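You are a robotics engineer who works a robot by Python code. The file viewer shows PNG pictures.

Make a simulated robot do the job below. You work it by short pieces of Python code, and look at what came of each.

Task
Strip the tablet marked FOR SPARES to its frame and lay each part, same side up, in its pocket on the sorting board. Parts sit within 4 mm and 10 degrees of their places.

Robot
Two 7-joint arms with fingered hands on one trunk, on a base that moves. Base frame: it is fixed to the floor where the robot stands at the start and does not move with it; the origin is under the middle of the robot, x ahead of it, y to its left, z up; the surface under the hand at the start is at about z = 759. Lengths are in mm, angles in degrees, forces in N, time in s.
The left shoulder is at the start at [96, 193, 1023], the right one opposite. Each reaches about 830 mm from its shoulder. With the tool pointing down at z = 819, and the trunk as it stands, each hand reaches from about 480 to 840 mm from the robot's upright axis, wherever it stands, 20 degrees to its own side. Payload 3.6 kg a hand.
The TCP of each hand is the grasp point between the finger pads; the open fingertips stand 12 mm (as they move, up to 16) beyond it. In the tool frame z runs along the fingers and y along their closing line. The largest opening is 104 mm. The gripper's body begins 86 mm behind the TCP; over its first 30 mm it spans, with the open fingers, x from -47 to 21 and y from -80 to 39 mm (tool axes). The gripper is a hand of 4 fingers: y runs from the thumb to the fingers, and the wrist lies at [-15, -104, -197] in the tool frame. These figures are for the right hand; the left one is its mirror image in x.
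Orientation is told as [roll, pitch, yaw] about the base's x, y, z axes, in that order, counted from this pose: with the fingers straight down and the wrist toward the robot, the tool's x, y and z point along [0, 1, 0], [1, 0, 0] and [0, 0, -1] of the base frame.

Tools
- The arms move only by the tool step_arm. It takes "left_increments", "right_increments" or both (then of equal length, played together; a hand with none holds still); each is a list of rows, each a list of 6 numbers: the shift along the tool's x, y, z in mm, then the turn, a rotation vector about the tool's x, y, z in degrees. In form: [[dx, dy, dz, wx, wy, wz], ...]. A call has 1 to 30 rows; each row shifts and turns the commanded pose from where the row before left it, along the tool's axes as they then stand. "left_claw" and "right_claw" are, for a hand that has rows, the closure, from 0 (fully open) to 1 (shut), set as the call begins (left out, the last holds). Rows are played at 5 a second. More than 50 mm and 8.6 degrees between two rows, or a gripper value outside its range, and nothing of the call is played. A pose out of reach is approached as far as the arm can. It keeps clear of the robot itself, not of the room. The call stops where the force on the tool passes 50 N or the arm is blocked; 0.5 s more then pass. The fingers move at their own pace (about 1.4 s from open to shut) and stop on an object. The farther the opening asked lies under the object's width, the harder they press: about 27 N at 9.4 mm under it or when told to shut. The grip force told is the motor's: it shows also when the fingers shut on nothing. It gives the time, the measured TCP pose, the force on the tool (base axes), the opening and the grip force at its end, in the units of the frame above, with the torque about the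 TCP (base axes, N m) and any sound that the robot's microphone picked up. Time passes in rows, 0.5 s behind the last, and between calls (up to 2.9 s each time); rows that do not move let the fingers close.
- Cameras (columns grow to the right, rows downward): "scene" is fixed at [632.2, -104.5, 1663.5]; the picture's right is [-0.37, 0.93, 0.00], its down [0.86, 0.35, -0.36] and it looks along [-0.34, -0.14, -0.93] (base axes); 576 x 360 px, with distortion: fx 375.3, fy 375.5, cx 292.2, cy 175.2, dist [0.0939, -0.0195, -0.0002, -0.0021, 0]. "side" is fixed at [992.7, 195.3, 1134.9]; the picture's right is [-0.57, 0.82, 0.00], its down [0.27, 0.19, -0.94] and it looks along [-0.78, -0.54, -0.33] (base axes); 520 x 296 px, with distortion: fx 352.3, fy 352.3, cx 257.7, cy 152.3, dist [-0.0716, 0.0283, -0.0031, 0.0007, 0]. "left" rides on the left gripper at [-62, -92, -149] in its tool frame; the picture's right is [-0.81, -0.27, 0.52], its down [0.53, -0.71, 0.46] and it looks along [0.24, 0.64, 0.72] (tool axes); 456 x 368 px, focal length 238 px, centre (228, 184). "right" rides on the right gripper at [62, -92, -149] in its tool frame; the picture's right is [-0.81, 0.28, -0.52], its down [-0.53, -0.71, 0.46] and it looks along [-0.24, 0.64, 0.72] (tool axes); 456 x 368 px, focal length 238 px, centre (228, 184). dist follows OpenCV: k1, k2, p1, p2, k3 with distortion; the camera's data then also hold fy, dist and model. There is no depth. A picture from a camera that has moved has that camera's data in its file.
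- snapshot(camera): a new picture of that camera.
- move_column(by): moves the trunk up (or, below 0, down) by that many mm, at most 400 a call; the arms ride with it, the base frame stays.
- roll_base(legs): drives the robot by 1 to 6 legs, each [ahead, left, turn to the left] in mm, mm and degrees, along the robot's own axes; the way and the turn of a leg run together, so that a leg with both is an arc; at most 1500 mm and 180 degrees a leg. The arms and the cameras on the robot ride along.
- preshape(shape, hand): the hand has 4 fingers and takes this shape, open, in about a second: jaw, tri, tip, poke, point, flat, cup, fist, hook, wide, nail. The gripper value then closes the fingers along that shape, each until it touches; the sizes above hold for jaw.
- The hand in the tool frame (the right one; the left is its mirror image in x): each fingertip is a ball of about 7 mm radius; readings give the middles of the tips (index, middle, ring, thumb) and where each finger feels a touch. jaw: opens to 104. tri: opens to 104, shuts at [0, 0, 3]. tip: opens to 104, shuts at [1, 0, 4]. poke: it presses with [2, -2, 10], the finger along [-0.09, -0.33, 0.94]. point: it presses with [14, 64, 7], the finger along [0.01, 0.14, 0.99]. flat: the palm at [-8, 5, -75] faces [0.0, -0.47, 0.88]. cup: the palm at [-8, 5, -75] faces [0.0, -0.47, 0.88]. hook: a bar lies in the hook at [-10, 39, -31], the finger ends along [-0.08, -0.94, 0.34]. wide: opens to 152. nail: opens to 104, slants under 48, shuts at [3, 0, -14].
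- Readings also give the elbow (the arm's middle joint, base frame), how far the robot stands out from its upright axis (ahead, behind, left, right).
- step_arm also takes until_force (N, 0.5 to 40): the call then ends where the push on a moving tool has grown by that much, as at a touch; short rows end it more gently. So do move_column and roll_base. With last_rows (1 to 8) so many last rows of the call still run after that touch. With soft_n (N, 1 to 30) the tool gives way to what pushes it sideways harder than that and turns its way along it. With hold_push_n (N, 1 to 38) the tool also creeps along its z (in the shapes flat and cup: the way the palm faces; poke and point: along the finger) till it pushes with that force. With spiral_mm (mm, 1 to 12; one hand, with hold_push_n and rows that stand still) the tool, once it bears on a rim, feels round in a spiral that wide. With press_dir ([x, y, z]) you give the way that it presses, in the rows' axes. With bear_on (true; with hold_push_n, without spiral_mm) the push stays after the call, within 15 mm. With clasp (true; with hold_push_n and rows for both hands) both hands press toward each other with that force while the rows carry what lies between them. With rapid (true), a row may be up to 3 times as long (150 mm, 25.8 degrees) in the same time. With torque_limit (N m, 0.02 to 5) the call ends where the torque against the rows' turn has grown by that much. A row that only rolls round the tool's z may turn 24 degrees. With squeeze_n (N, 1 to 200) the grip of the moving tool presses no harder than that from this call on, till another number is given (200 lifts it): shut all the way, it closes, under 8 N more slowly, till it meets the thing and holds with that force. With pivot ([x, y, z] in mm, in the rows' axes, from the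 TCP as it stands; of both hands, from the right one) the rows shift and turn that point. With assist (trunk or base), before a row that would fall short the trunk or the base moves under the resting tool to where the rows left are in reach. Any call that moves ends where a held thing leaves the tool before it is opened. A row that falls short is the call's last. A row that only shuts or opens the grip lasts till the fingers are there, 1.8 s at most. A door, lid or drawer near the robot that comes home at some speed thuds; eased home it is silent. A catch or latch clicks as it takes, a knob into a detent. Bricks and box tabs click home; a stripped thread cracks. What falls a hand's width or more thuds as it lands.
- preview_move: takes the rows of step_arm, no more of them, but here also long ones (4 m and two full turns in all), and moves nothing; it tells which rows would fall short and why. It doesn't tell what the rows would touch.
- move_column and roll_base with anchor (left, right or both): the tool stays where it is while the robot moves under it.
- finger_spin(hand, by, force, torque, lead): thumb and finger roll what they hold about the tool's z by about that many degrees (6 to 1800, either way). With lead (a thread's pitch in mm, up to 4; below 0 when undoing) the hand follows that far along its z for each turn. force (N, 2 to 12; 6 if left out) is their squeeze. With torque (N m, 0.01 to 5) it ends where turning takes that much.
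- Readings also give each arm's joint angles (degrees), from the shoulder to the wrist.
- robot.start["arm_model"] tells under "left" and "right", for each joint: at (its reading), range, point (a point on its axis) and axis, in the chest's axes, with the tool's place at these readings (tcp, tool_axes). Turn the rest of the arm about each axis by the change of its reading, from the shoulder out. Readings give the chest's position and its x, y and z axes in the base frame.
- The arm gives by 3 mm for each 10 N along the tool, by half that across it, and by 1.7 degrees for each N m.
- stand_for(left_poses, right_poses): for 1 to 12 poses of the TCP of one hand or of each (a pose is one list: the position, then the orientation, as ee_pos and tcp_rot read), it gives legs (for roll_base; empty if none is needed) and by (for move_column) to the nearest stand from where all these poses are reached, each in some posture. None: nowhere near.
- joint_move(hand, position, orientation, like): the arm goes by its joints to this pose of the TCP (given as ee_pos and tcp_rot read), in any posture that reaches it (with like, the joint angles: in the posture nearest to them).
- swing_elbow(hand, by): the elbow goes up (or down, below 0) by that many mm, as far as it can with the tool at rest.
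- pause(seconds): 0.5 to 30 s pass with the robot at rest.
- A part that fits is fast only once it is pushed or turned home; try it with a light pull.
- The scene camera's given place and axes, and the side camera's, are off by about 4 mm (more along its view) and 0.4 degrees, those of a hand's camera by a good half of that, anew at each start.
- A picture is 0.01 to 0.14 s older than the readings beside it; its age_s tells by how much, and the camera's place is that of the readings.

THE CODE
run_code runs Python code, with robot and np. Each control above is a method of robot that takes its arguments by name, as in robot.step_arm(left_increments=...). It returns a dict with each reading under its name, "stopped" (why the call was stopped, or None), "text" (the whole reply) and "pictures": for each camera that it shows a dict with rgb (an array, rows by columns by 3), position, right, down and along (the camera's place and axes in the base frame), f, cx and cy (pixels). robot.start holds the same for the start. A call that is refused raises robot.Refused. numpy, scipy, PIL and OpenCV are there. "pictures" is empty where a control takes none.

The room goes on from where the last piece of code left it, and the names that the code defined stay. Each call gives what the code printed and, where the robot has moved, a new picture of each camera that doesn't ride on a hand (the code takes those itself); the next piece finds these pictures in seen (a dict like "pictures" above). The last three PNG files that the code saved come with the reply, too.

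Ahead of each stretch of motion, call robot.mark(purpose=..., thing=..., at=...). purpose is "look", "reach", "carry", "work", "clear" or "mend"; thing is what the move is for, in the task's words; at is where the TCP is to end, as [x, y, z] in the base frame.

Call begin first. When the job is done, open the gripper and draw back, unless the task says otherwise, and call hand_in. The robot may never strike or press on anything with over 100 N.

Request:
begin()

```text
The code runs in /workdir/runs/start0.
t: 0.0
left_ee_pos: [484.8, -6.1, 1041.3]
left_tcp_rot: [0.1, 0.0, 0.0]
left_ft_force: [0.1, -0.3, 0.1]
left_ft_torque: [-0.01, 0.0, 0.01]
left_width: 103.6
left_finger_force: 0.0
left_shape: jaw
left_fingertips: [[-5.4, 58.2, 3.0], [10.6, 58.8, 4.9], [28.2, 60.4, 0.4], [-0.2, -58.4, 1.9]]
left_joint angles: [139.4, 17.8, -61.7, 107.6, 72.2, -115.2, 80.0]
left_elbow: [388.8, 265.0, 1102.4]
right_ee_pos: [326.0, -380.4, 973.0]
right_tcp_rot: [0.1, 0.0, 0.0]
right_ft_force: [0.2, -0.1, -0.3]
right_ft_torque: [0.0, -0.02, 0.04]
right_width: 103.8
right_finger_force: 0.0
right_shape: jaw
right_fingertips: [[6.7, 58.6, 2.6], [-10.4, 59.0, 3.7], [-27.9, 58.5, 0.0], [0.1, -58.2, 1.4]]
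right_joint angles: [16.1, 69.7, 74.6, 135.9, 93.5, -108.3, 27.6]
right_elbow: [71.1, -493.0, 940.3]
trunk travel left (down, up): [-250.0, 286.0]
robot x, y, heading: [-0.1, 4.7, -0.1]
stands out: [561.0, 292.0, 330.0, 561.0]
chest position: [80.1, -0.3, 1035.1]
chest axes: [[0.8012, 0.0, -0.5984], [0.0, 1.0, 0.0], [0.5984, 0.0, 0.8012]]
at 0 s; pictures: scene, side
```

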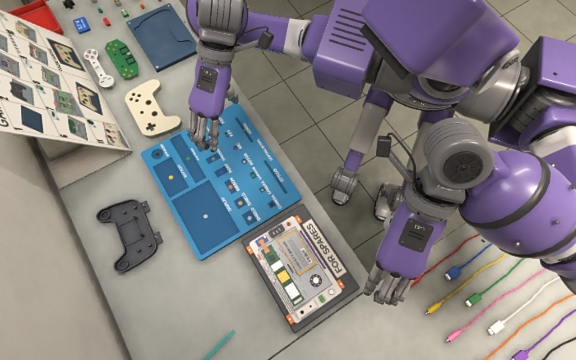

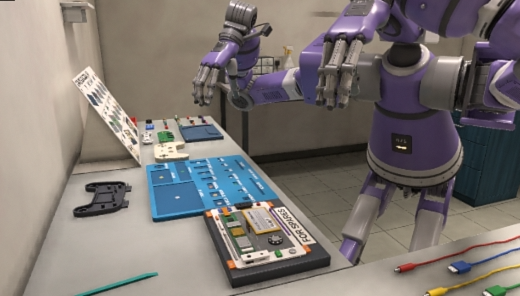

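```python
import cv2, os
from PIL import Image
print(robot.start.keys())
print({k:v for k,v in robot.start.items() if k not in ('pictures','text')})
pics={}
for c in ['scene','side','left','right']:
    r=robot.snapshot(camera=c)
    print(r.keys())
    p=r['pictures'][c]; pics[c]=p
    print({k:(v if k!='rgb' else v.shape) for k,v in p.items()})
def save(img,name,crop=None,s=1):
    a=np.asarray(img)
    if crop: a=a[crop[1]:crop[3],crop[0]:crop[2]]
    a=cv2.resize(a,None,fx=s,fy=s,interpolation=cv2.INTER_CUBIC)
    Image.fromarray(a).save(name)
save(pics['scene']['rgb'],'scene.png',(130,90,380,340),5)
save(pics['left']['rgb'],'left.png',None,3)
save(pics['right']['rgb'],'right.png',None,3)
```

```text
dict_keys(['stopped', 'text', 't', 'left_ee_pos', 'left_tcp_rot', 'left_ft_force', 'left_ft_torque', 'left_width', 'left_finger_force', 'left_shape', 'left_fingertips', 'left_joint angles', 'left_elbow', 'right_ee_pos', 'right_tcp_rot', 'right_ft_force', 'right_ft_torque', 'right_width', 'right_finger_force', 'right_shape', 'right_fingertips', 'right_joint angles', 'right_elbow', 'trunk travel left (down, up)', 'robot x, y, heading', 'stands out', 'chest position', 'chest axes', 'pictures', 'arm_model'])
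{'stopped': None, 't': 0.0, 'left_ee_pos': [484.8, -6.1, 1041.3], 'left_tcp_rot': [0.1, 0.0, 0.0], 'left_ft_force': [0.1, -0.3, 0.1], 'left_ft_torque': [-0.01, 0.0, 0.01], 'left_width': 103.6, 'left_finger_force': 0.0, 'left_shape': 'jaw', 'left_fingertips': [[-5.4, 58.2, 3.0], [10.6, 58.8, 4.9], [28.2, 60.4, 0.4], [-0.2, -58.4, 1.9]], 'left_joint angles': [139.4, 17.8, -61.7, 107.6, 72.2, -115.2, 80.0], 'left_elbow': [388.8, 265.0, 1102.4], 'right_ee_pos': [326.0, -380.4, 973.0], 'right_tcp_rot': [0.1, 0.0, 0.0], 'right_ft_force': [0.2, -0.1, -0.3], 'right_ft_torque': [0.0, -0.02, 0.04], 'right_width': 103.8, 'right_finger_force': 0.0, 'right_shape': 'jaw', 'right_fingertips': [[6.7, 58.6, 2.6], [-10.4, 59.0, 3.7], [-27.9, 58.5, 0.0], [0.1, -58.2, 1.4]], 'right_joint angles': [16.1, 69.7, 74.6, 135.9, 93.5, -108.3, 27.6], 'right_elbow': [71.1, -493.0, 940.3], 'trunk travel left (down, up)': [-250.0, 286.0], 'robot x, y, heading': [-0.1, 4.7, -0.1], 'stands out': [561.0, 292.0, 330.0, 561.0], 'chest position': [80.1, -0.3, 1035.1], 'chest axes': [[0.8012, 0.0, -0.5984], [0.0, 1.0, 0.0], [0.5984, 0.0, 0.8012]], 'arm_model': {'left': {'at': [139.4, 17.83, -61.66, 107.63, 72.19, -115.17, 79.96], 'range': [[-66.0, 170.0], [-23.0, 147.0], [-147.0, 147.0], [2.0, 144.0], [-164.0, 164.0], [-115.0, 115.0], [-172.0, 172.0]], 'point': [[20.0, 124.6, 0.0], [20.0, 192.6, 0.0], [78.0, 221.3, 67.7], [207.9, 263.7, 240.5], [189.9, 182.7, 290.1], [118.6, 8.1, 343.0], [171.4, 8.2, 327.6]], 'axis': [[0.0, -1.0, 0.0], [-0.7593, 0.0, 0.6507], [-0.6195, -0.3062, -0.7228], [0.7629, -0.452, -0.4623], [0.3641, 0.8912, -0.2705], [-0.2754, -0.1744, -0.9454], [-0.9601, -0.0001, 0.2797]], 'slides': [False, False, False, False, False, False, False], 'tcp': [320.3, -6.8, 247.5], 'tool_axes': [[-0.0001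, 1.0, 0.0], [0.8012, 0.0001, 0.5984], [0.5984, 0.0, -0.8012]]}, 'right': {'at': [16.15, 69.7, 74.6, 135.88, 93.47, -108.34, 27.65], 'range': [[-66.0, 170.0], [-23.0, 147.0], [-147.0, 147.0], [2.0, 144.0], [-164.0, 164.0], [-115.0, 115.0], [-172.0, 172.0]], 'point': [[20.0, -124.6, 0.0], [20.0, -192.6, 0.0], [29.0, -280.4, -31.2], [50.2, -495.0, -76.5], [46.1, -480.4, 19.0], [33.0, -394.2, 194.3], [85.8, -394.2, 178.9]], 'axis': [[0.0, -1.0, 0.0], [-0.9606, 0.0, -0.2781], [0.0965, -0.9379, -0.3333], [-0.9953, -0.0921, -0.029], [-0.0668, 0.4405, 0.8953], [0.1298, -0.8858, 0.4455], [0.9601, 0.0, -0.2798]], 'slides': [False, False, False, False, False, False, False], 'tcp': [234.7, -379.2, 98.8], 'tool_axes': [[0.0, 1.0, 0.0], [0.8012, 0.0, 0.5984], [0.5984, 0.0, -0.8012]]}}}
dict_keys(['stopped', 'text', 'taken', 'pictures'])
{'position': array([ 632.2, -104.5, 1663.5]), 'right': array([-0.3738,  0.9275,  0.    ]), 'down': array([ 0.8642,  0.3483, -0.3631]), 'along': array([-0.3368, -0.1357, -0.9318]), 'f': 375.3, 'cx': 292.2, 'cy': 175.2, 'fy': 375.5, 'dist': array([ 0.0939, -0.0195, -0.0002, -0.0021,  0.    ]), 'model': 'radial', 'age_s': 0.033, 'rgb': (360, 576, 3)}
dict_keys(['stopped', 'text', 'taken', 'pictures'])
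{'position': array([ 992.7,  195.3, 1134.9]), 'right': array([-0.5704,  0.8214,  0.    ]), 'down': array([ 0.2702,  0.1877, -0.9443]), 'along': array([-0.7757, -0.5386, -0.329 ]), 'f': 352.3, 'cx': 257.7, 'cy': 152.3, 'fy': 352.3, 'dist': array([-0.0716,  0.0283, -0.0031,  0.0007,  0.    ]), 'model': 'radial', 'age_s': 0.04, 'rgb': (296, 520, 3)}
dict_keys(['stopped', 'text', 'taken', 'pictures'])
{'position': array([ 393.5,  -67.3, 1191. ]), 'right': array([-0.2769, -0.8102, -0.5166]), 'down': array([-0.7127,  0.5338, -0.455 ]), 'along': array([ 0.6445,  0.2422, -0.7252]), 'f': 238.3, 'cx': 228.0, 'cy': 184.0, 'age_s': 0.054, 'rgb': (368, 456, 3)}
dict_keys(['stopped', 'text', 'taken', 'pictures'])
{'position': array([ 235.8, -317.5, 1122.2]), 'right': array([ 0.2755, -0.8104,  0.5171]), 'down': array([-0.7134, -0.5329, -0.455 ]), 'along': array([ 0.6443, -0.2436, -0.7249]), 'f': 238.3, 'cx': 228.0, 'cy': 184.0, 'age_s': 0.043, 'rgb': (368, 456, 3)}
at 0 s; pictures: scene.png, left.png, right.png
```

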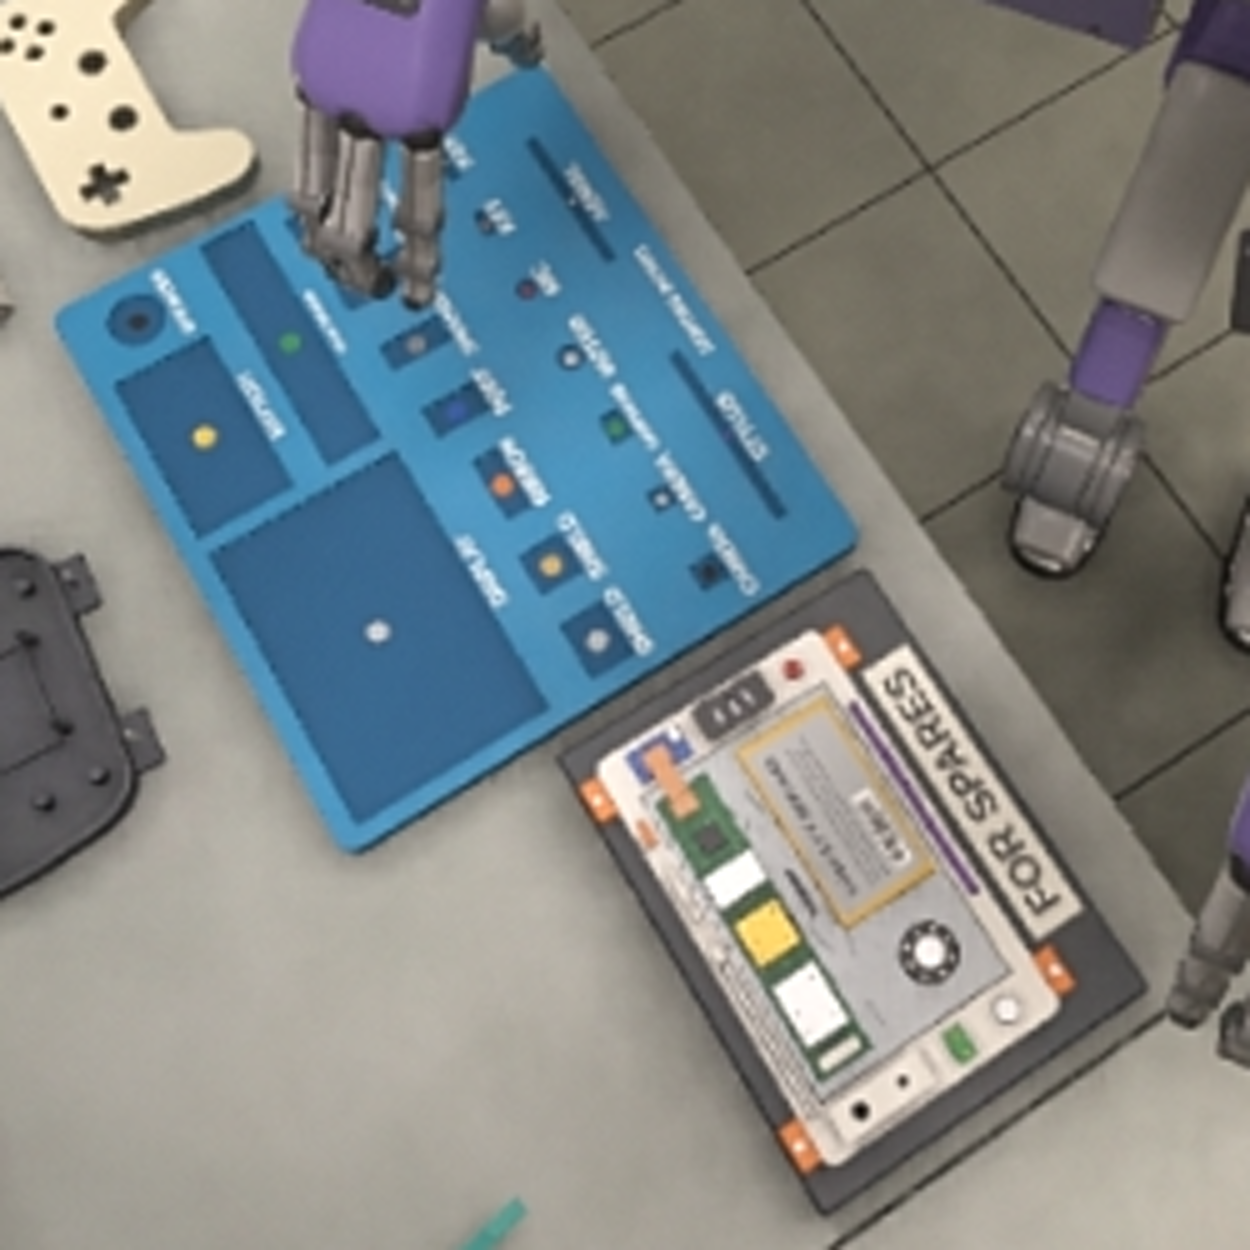

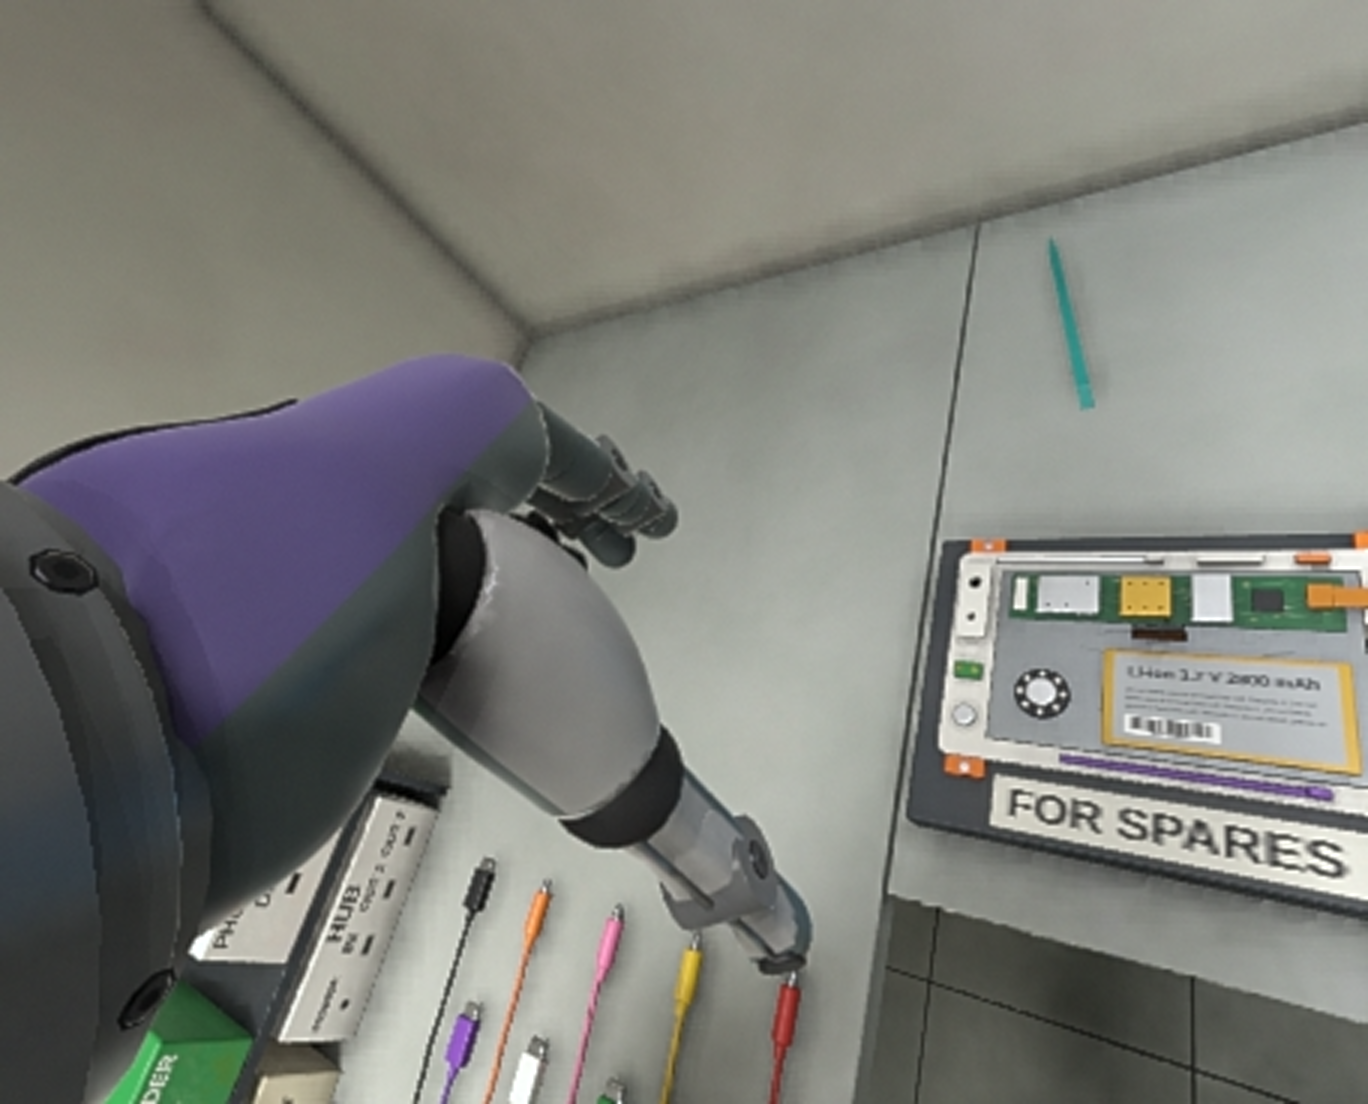

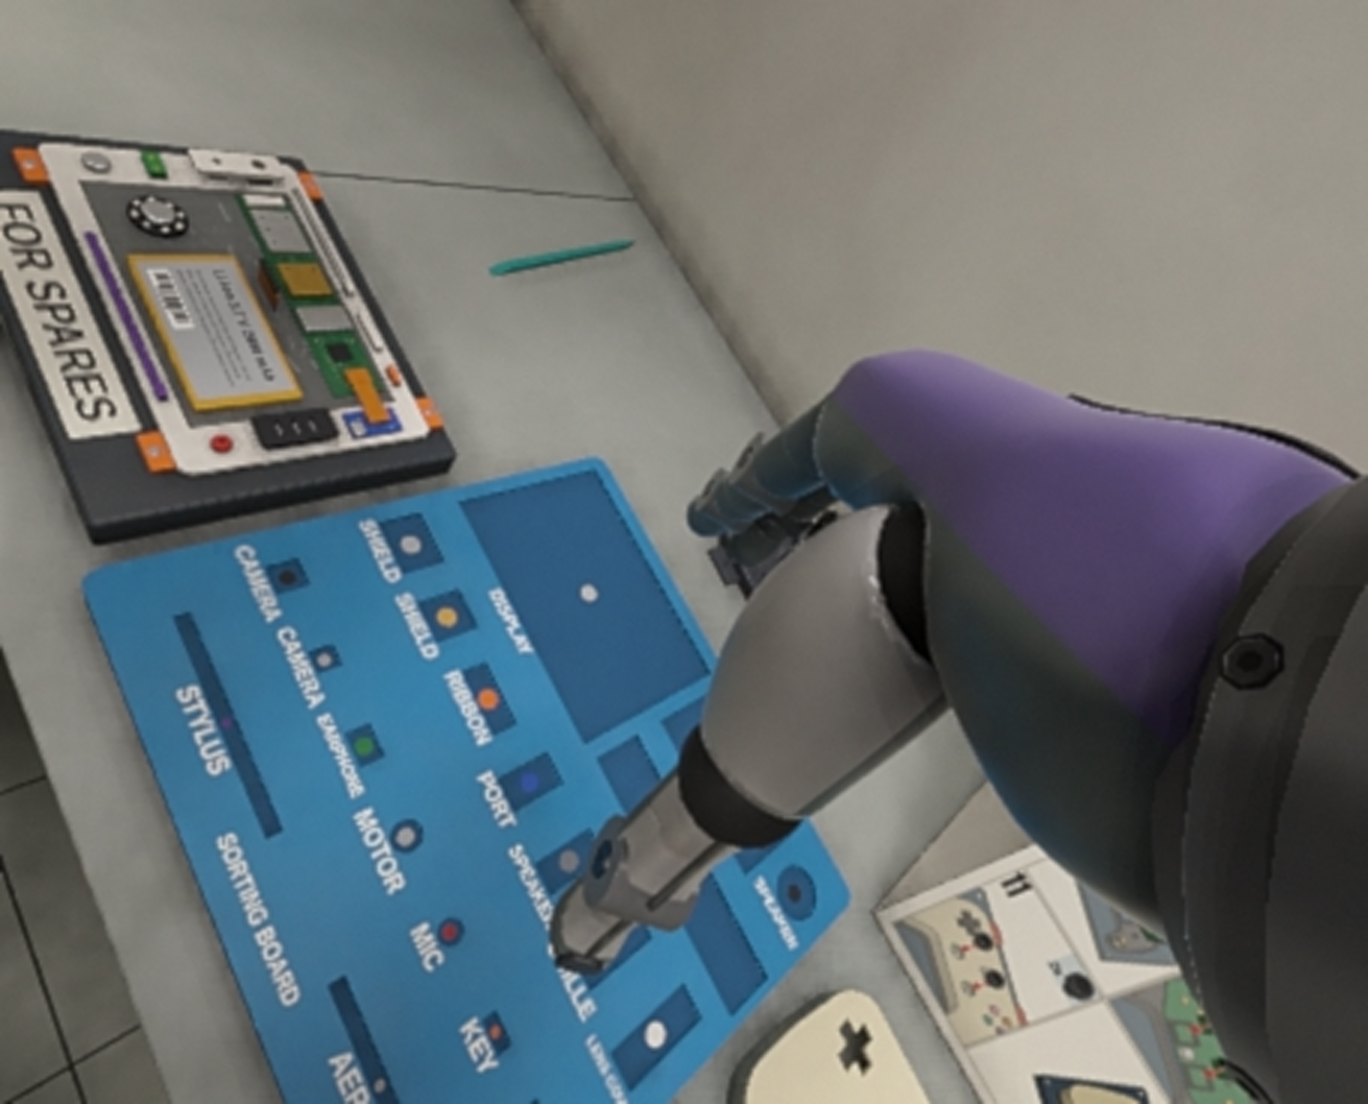

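```python
from scipy.spatial.transform import Rotation as Rot
def proj(p,P):
    P=np.asarray(P,float); d=P-p['position']
    x=d@p['right']; y=d@p['down']; z=d@p['along']
    x=x/z; y=y/z
    if 'dist' in p:
        k1,k2,p1,p2,k3=p['dist']; r2=x*x+y*y; rad=1+k1*r2+k2*r2**2+k3*r2**3
        x,y=x*rad+2*p1*x*y+p2*(r2+2*x*x), y*rad+p1*(r2+2*y*y)+2*p2*x*y
    return np.stack([p['f']*x+p['cx'],p.get('fy',p['f'])*y+p['cy']],-1)
def ray(p,u,v):
    x=(u-p['cx'])/p['f']; y=(v-p['cy'])/p.get('fy',p['f'])
    if 'dist' in p:
        k1,k2,p1,p2,k3=p['dist']; x0,y0=x,y
        for i in range(20):
            r2=x*x+y*y; rad=1+k1*r2+k2*r2**2+k3*r2**3
            x=(x0-2*p1*x*y-p2*(r2+2*x*x))/rad; y=(y0-p1*(r2+2*y*y)-2*p2*x*y)/rad
    d=x*p['right']+y*p['down']+p['along']; return d/np.linalg.norm(d)
def hit(p,u,v,z):
    d=ray(p,u,v); return p['position']+d*(z-p['position'][2])/d[2]
def tri(obs):
    A=np.zeros((3,3));b=np.zeros(3)
    for p,u,v in obs:
        d=ray(p,u,v);M=np.eye(3)-np.outer(d,d);A+=M;b+=M@p['position']
    X=np.linalg.solve(A,b)
    return X,[np.round(proj(p,X)-[u,v],1) for p,u,v in obs]
def ortho(p,xr,yr,z,s=4,grid=20,name=None):
    # picture: up = +x, left = +y
    xs=xr[1]-(np.arange(int((xr[1]-xr[0])*s))+.5)/s; ys=yr[1]-(np.arange(int((yr[1]-yr[0])*s))+.5)/s
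    Y,X=np.meshgrid(ys,xs)
    uv=proj(p,np.stack([X,Y,np.full_like(X,z)],-1)).astype(np.float32)
    im=cv2.remap(np.ascontiguousarray(p['rgb']),uv[...,0],uv[...,1],cv2.INTER_CUBIC)
    if grid:
        for x in np.arange(np.ceil(xr[0]/grid)*grid,xr[1],grid):
            r=int((xr[1]-x)*s); cv2.line(im,(0,r),(12,r),(255,0,0),1); cv2.putText(im,str(int(x)),(14,r+4),0,0.4,(255,0,0),1)
            for y in np.arange(np.ceil(yr[0]/grid)*grid,yr[1],grid):
                c=int((yr[1]-y)*s); cv2.drawMarker(im,(c,r),(255,0,0),cv2.MARKER_CROSS,5,1)
        for y in np.arange(np.ceil(yr[0]/grid)*grid,yr[1],grid):
            c=int((yr[1]-y)*s); cv2.putText(im,str(int(y)),(c-14,12),0,0.4,(255,0,0),1)
    if name: Image.fromarray(im).save(name)
    return im
ortho(pics['scene'],(280,720),(-520,160),765,2.2,40,'a.png')
ortho(pics['right'],(280,720),(-520,160),765,2.2,40,'b.png')
save(pics['side']['rgb'],'side.png',(130,140,350,296),6)
```

```text
at 0 s; pictures: a.png, b.png, side.png
```

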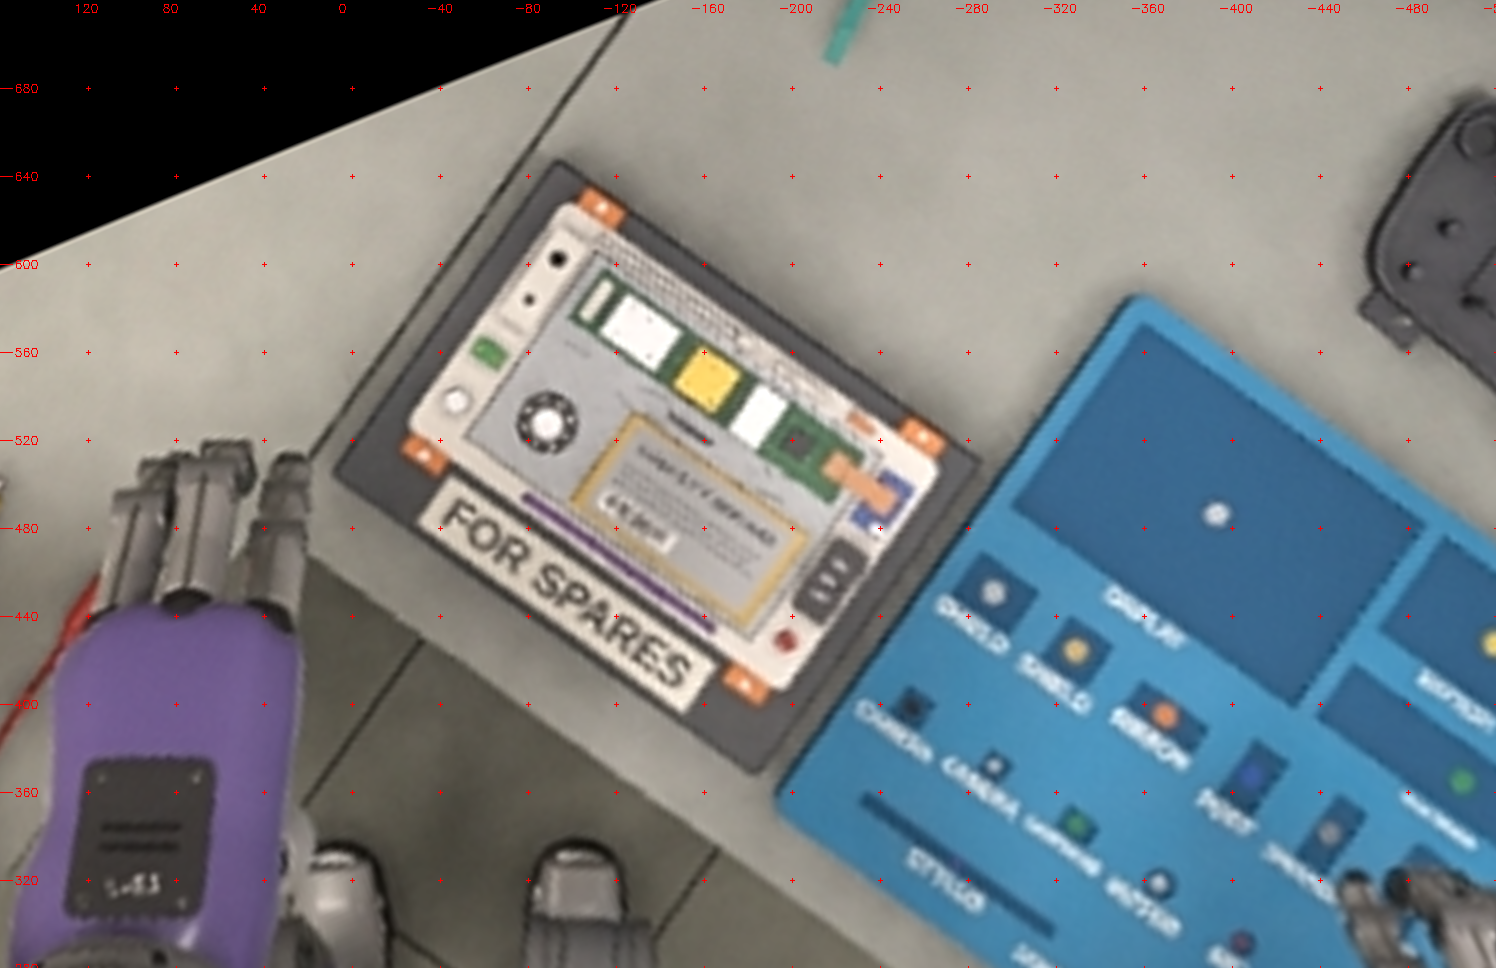

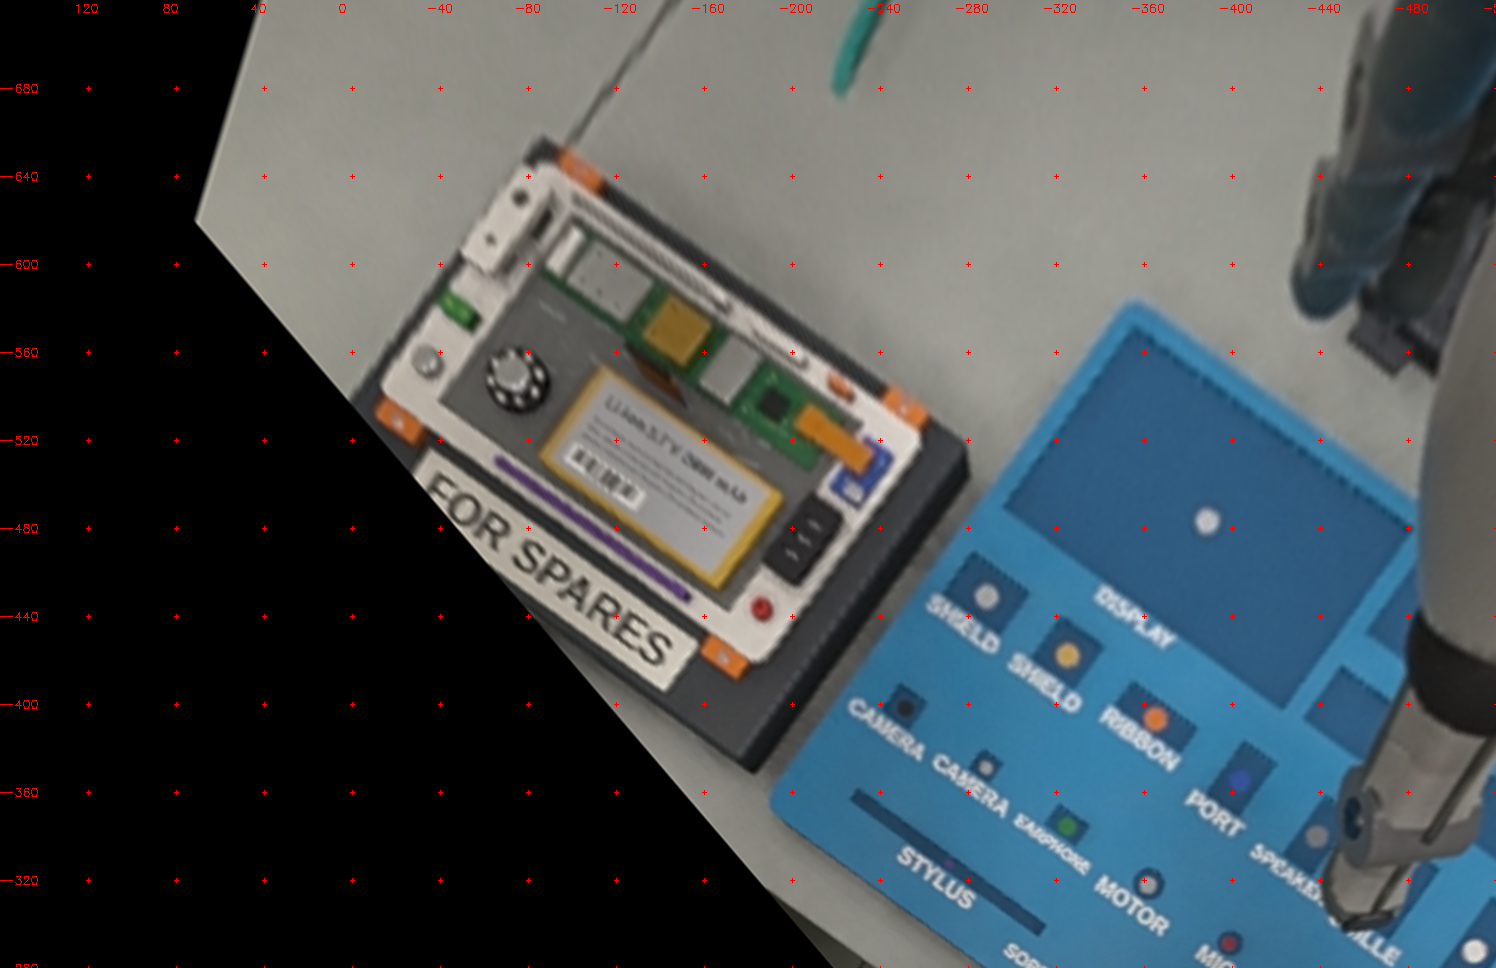

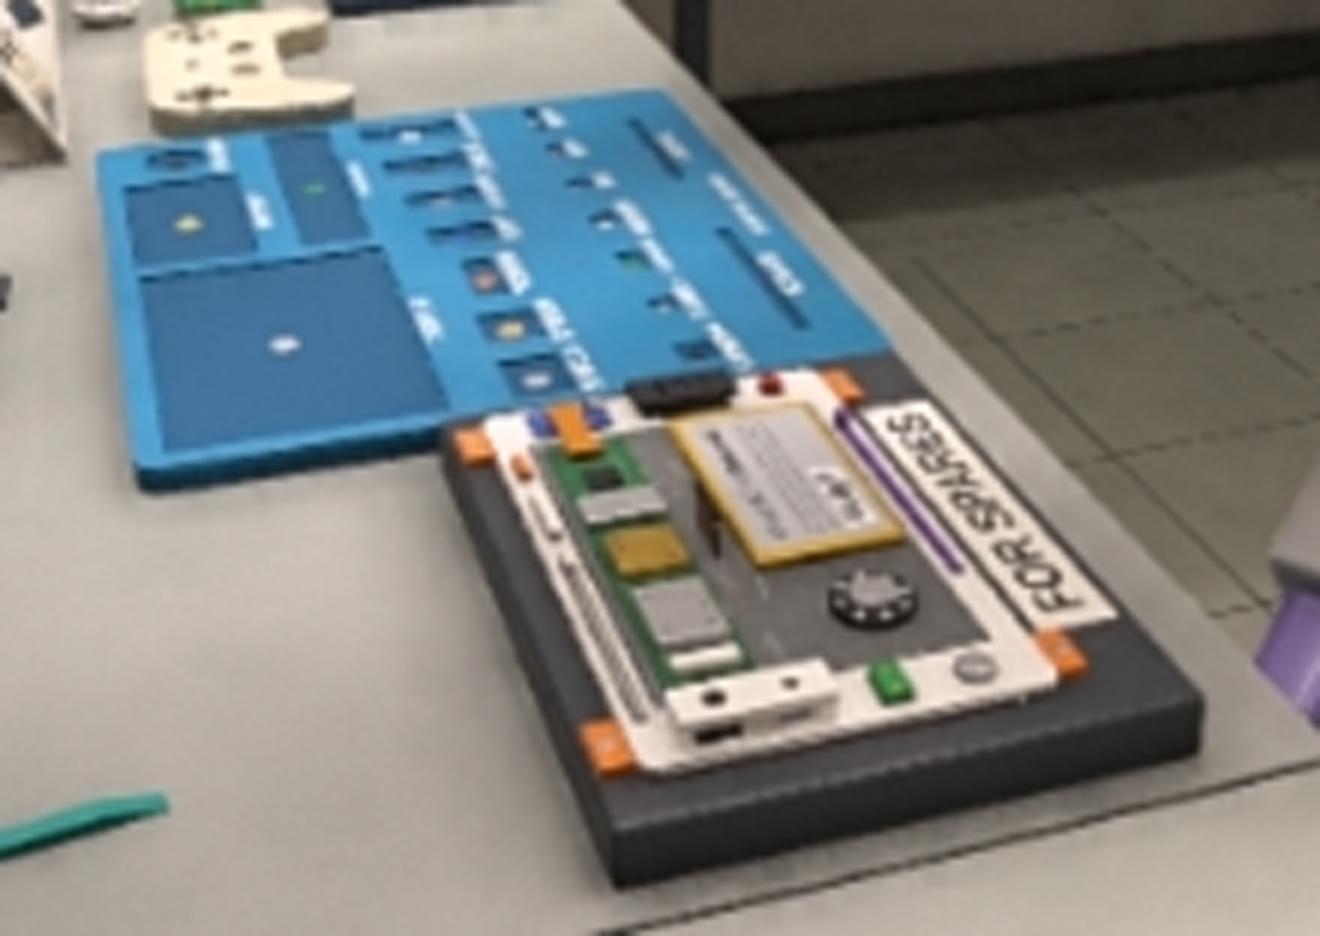

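```python
TH=np.radians(-34.0)
RT=np.array([[np.cos(TH),-np.sin(TH),0],[np.sin(TH),np.cos(TH),0],[0,0,1]])
def T2B(P): return np.asarray(P,float)@RT.T
def B2T(P): return np.asarray(P,float)@RT
def orthoT(p,ur,vr,z,s=4,grid=20,name=None,raw=False):
    xs=ur[1]-(np.arange(int(round((ur[1]-ur[0])*s)))+.5)/s; ys=vr[1]-(np.arange(int(round((vr[1]-vr[0])*s)))+.5)/s
    Y,X=np.meshgrid(ys,xs)
    uv=proj(p,T2B(np.stack([X,Y,np.full_like(X,z)],-1))).astype(np.float32)
    im=cv2.remap(np.ascontiguousarray(p['rgb']),uv[...,0],uv[...,1],cv2.INTER_CUBIC)
    if raw: return im
    im=np.clip(im,0,255).astype(np.uint8)
    if grid:
        for x in np.arange(np.ceil(ur[0]/grid)*grid,ur[1],grid):
            r=int((ur[1]-x)*s); cv2.putText(im,str(int(x)),(2,r+4),0,0.4,(255,0,0),1)
            for y in np.arange(np.ceil(vr[0]/grid)*grid,vr[1],grid):
                c=int((vr[1]-y)*s); cv2.drawMarker(im,(c,r),(255,0,0),cv2.MARKER_CROSS,5,1)
        for y in np.arange(np.ceil(vr[0]/grid)*grid,vr[1],grid):
            c=int((vr[1]-y)*s); cv2.putText(im,str(int(y)),(c-14,12),0,0.4,(255,0,0),1)
    if name: Image.fromarray(im).save(name)
    return im
def snap(c,n=1):
    ps=[robot.snapshot(camera=c)['pictures'][c] for i in range(n)]
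    p=dict(ps[-1]); 
    if n>1: p['rgb']=np.round(np.mean([q['rgb'].astype(np.float32) for q in ps],0)).astype(np.uint8); 
    return p
a=snap('scene');b=snap('scene'); print(np.abs(a['rgb'].astype(int)-b['rgb']).mean())
a=snap('right');b=snap('right'); print(np.abs(a['rgb'].astype(int)-b['rgb']).mean())
S,D,L,R=pics['scene'],pics['side'],pics['left'],pics['right']
def sc(x,y): return (S,130+(x+.5)/5-.5,90+(y+.5)/5-.5)
def sd(x,y): return (D,130+(x+.5)/6-.5,140+(y+.5)/6-.5)
def lf(x,y): return (L,(x+.5)/3-.5,(y+.5)/3-.5)
def rg(x,y): return (R,(x+.5)/3-.5,(y+.5)/3-.5)
for n,o in dict(disp=[sc(377,631),sd(285,343),rg(588,593)],shield=[sc(597,639),sd(537,378),rg(411,544)],gold=[sc(550,565),sd(511,328),rg(447,616)],
   mic=[sc(793,669),sd(769,382),rg(221,442)],motor=[sc(1007,1008),sd(976,665),rg(95,160),lf(963,714)],spk=[sc(930,951),sd(873,583),rg(155,210),lf(1042,691)],
   lens=[sc(860,1111),sd(713,696),rg(260,164),lf(975,582)],clamp=[sc(1055,969),sd(1063,650),rg(29,164),lf(964,766)],gs=[sc(766,932),sd(647,548),rg(305,279),lf(1146,596)]).items():
    X,e=tri(o); print(n,np.round(X,1),np.round(B2T(X),1),e)
orthoT(S,(380,720),(-380,330),768,2.1,40,'a.png')
```

```text
0.8131703317901234
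16.528751112382405
disp [ 485.3 -391.5  761.5] [621.2 -53.2 761.5] [array([1.2, 0.3]), array([-0.4, -0.2]), array([1. , 0.5])]
shield [ 450.1 -290.2  762.1] [535.4  11.1 762.1] [array([0.9, 0.6]), array([-0.3, -0.5]), array([0.7, 0.8])]
gold [ 423.6 -327.2  762.1] [534.2 -34.4 762.1] [array([1.1, 0.4]), array([-0.5, -0.4]), array([0.8, 0.7])]
mic [ 432.9 -193.6  782.1] [467.2  81.6 782.1] [array([0.6, 0.6]), array([-0.1, -0.6]), array([0.6, 1. ])]
motor [541.  -47.5 781.7] [475.1 263.2 781.7] [array([0.1, 1.2]), array([-0.5, -1.1]), array([0.6, 0.6]), array([0.2, 1.4])]
spk [530.6 -88.4 787.6] [489.3 223.4 787.6] [array([0.1, 0.5]), array([-0.2, -0.6]), array([1.1, 0.4]), array([-0.1,  1.3])]
lens [604.4 -93.7 788.9] [553.4 260.3 788.9] [array([-0.1,  0.7]), array([-0.4, -0.7]), array([0.1, 0.2]), array([-0.1,  0.9])]
clamp [516.9 -33.  778.5] [447.  261.7 778.5] [array([0. , 1.2]), array([-0.9, -1. ]), array([0.2, 0.4]), array([0. , 1.7])]
gs [ 550.3 -159.   785.2] [545.1 175.9 785.2] [array([0.5, 0.7]), array([-0.6, -0.8]), array([0.6, 0.6]), array([-0. ,  0.9])]
at 0 s; pictures: a.png
```

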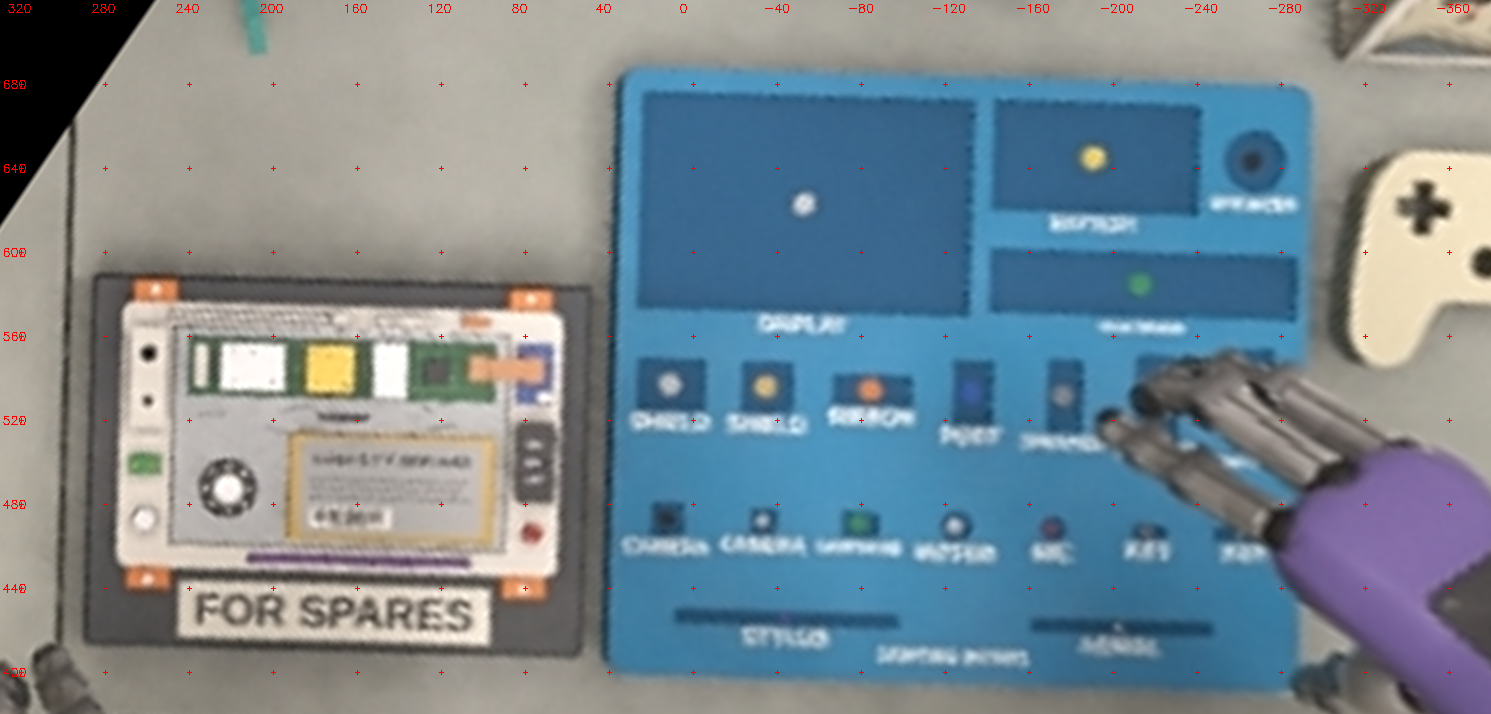

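```python
TH=np.radians(-35.5)
RT=np.array([[np.cos(TH),-np.sin(TH),0],[np.sin(TH),np.cos(TH),0],[0,0,1]])
ims=[snap('right') for i in range(6)]
print([np.round(q['rgb'].mean((0,1)),1) for q in ims],[q['age_s'] for q in ims])
save(np.hstack([a['rgb'],b['rgb'],ims[0]['rgb']]),'a.png')
orthoT(snap('scene',6),(380,720),(-380,330),768,2.1,40,'b.png')
def pose(u,v,z,yaw=0): 
    return list(np.round(T2B([u,v,z]),1))+[0,0,np.degrees(TH)+yaw]
ps=[pose(548,275,790),pose(467,275,790),pose(450,170,790),pose(425,-30,775),pose(425,-195,775),pose(470,-260,775),pose(650,-250,775),pose(620,-40,775),pose(548,275,850),pose(650,-250,850)]
print(robot.stand_for(right_poses=ps)['text'])
ps2=[pose(540,275,790,90),pose(497,90,790,90),pose(535,-250,775,90),pose(535,-120,775,90)]
print(robot.stand_for(right_poses=ps2)['text'])
print(robot.stand_for(right_poses=ps[:8]+ps2)['text'])
```

```text
[array([111.7, 120.1, 123.4]), array([118.2, 127. , 130.5]), array([121.6, 130.6, 134.2]), array([108.9, 117.1, 120.3]), array([116. , 124.7, 128.1]), array([111.2, 119.5, 122.8])] [0.043, 0.043, 0.043, 0.043, 0.043, 0.043]
legs: [[75.0, 0.0, 0.0]]
by: 200.0
legs: []
by: 0.0
legs: [[75.0, 0.0, 0.0]]
by: 200.0
at 0 s; pictures: scene, side, a.png, b.png
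```

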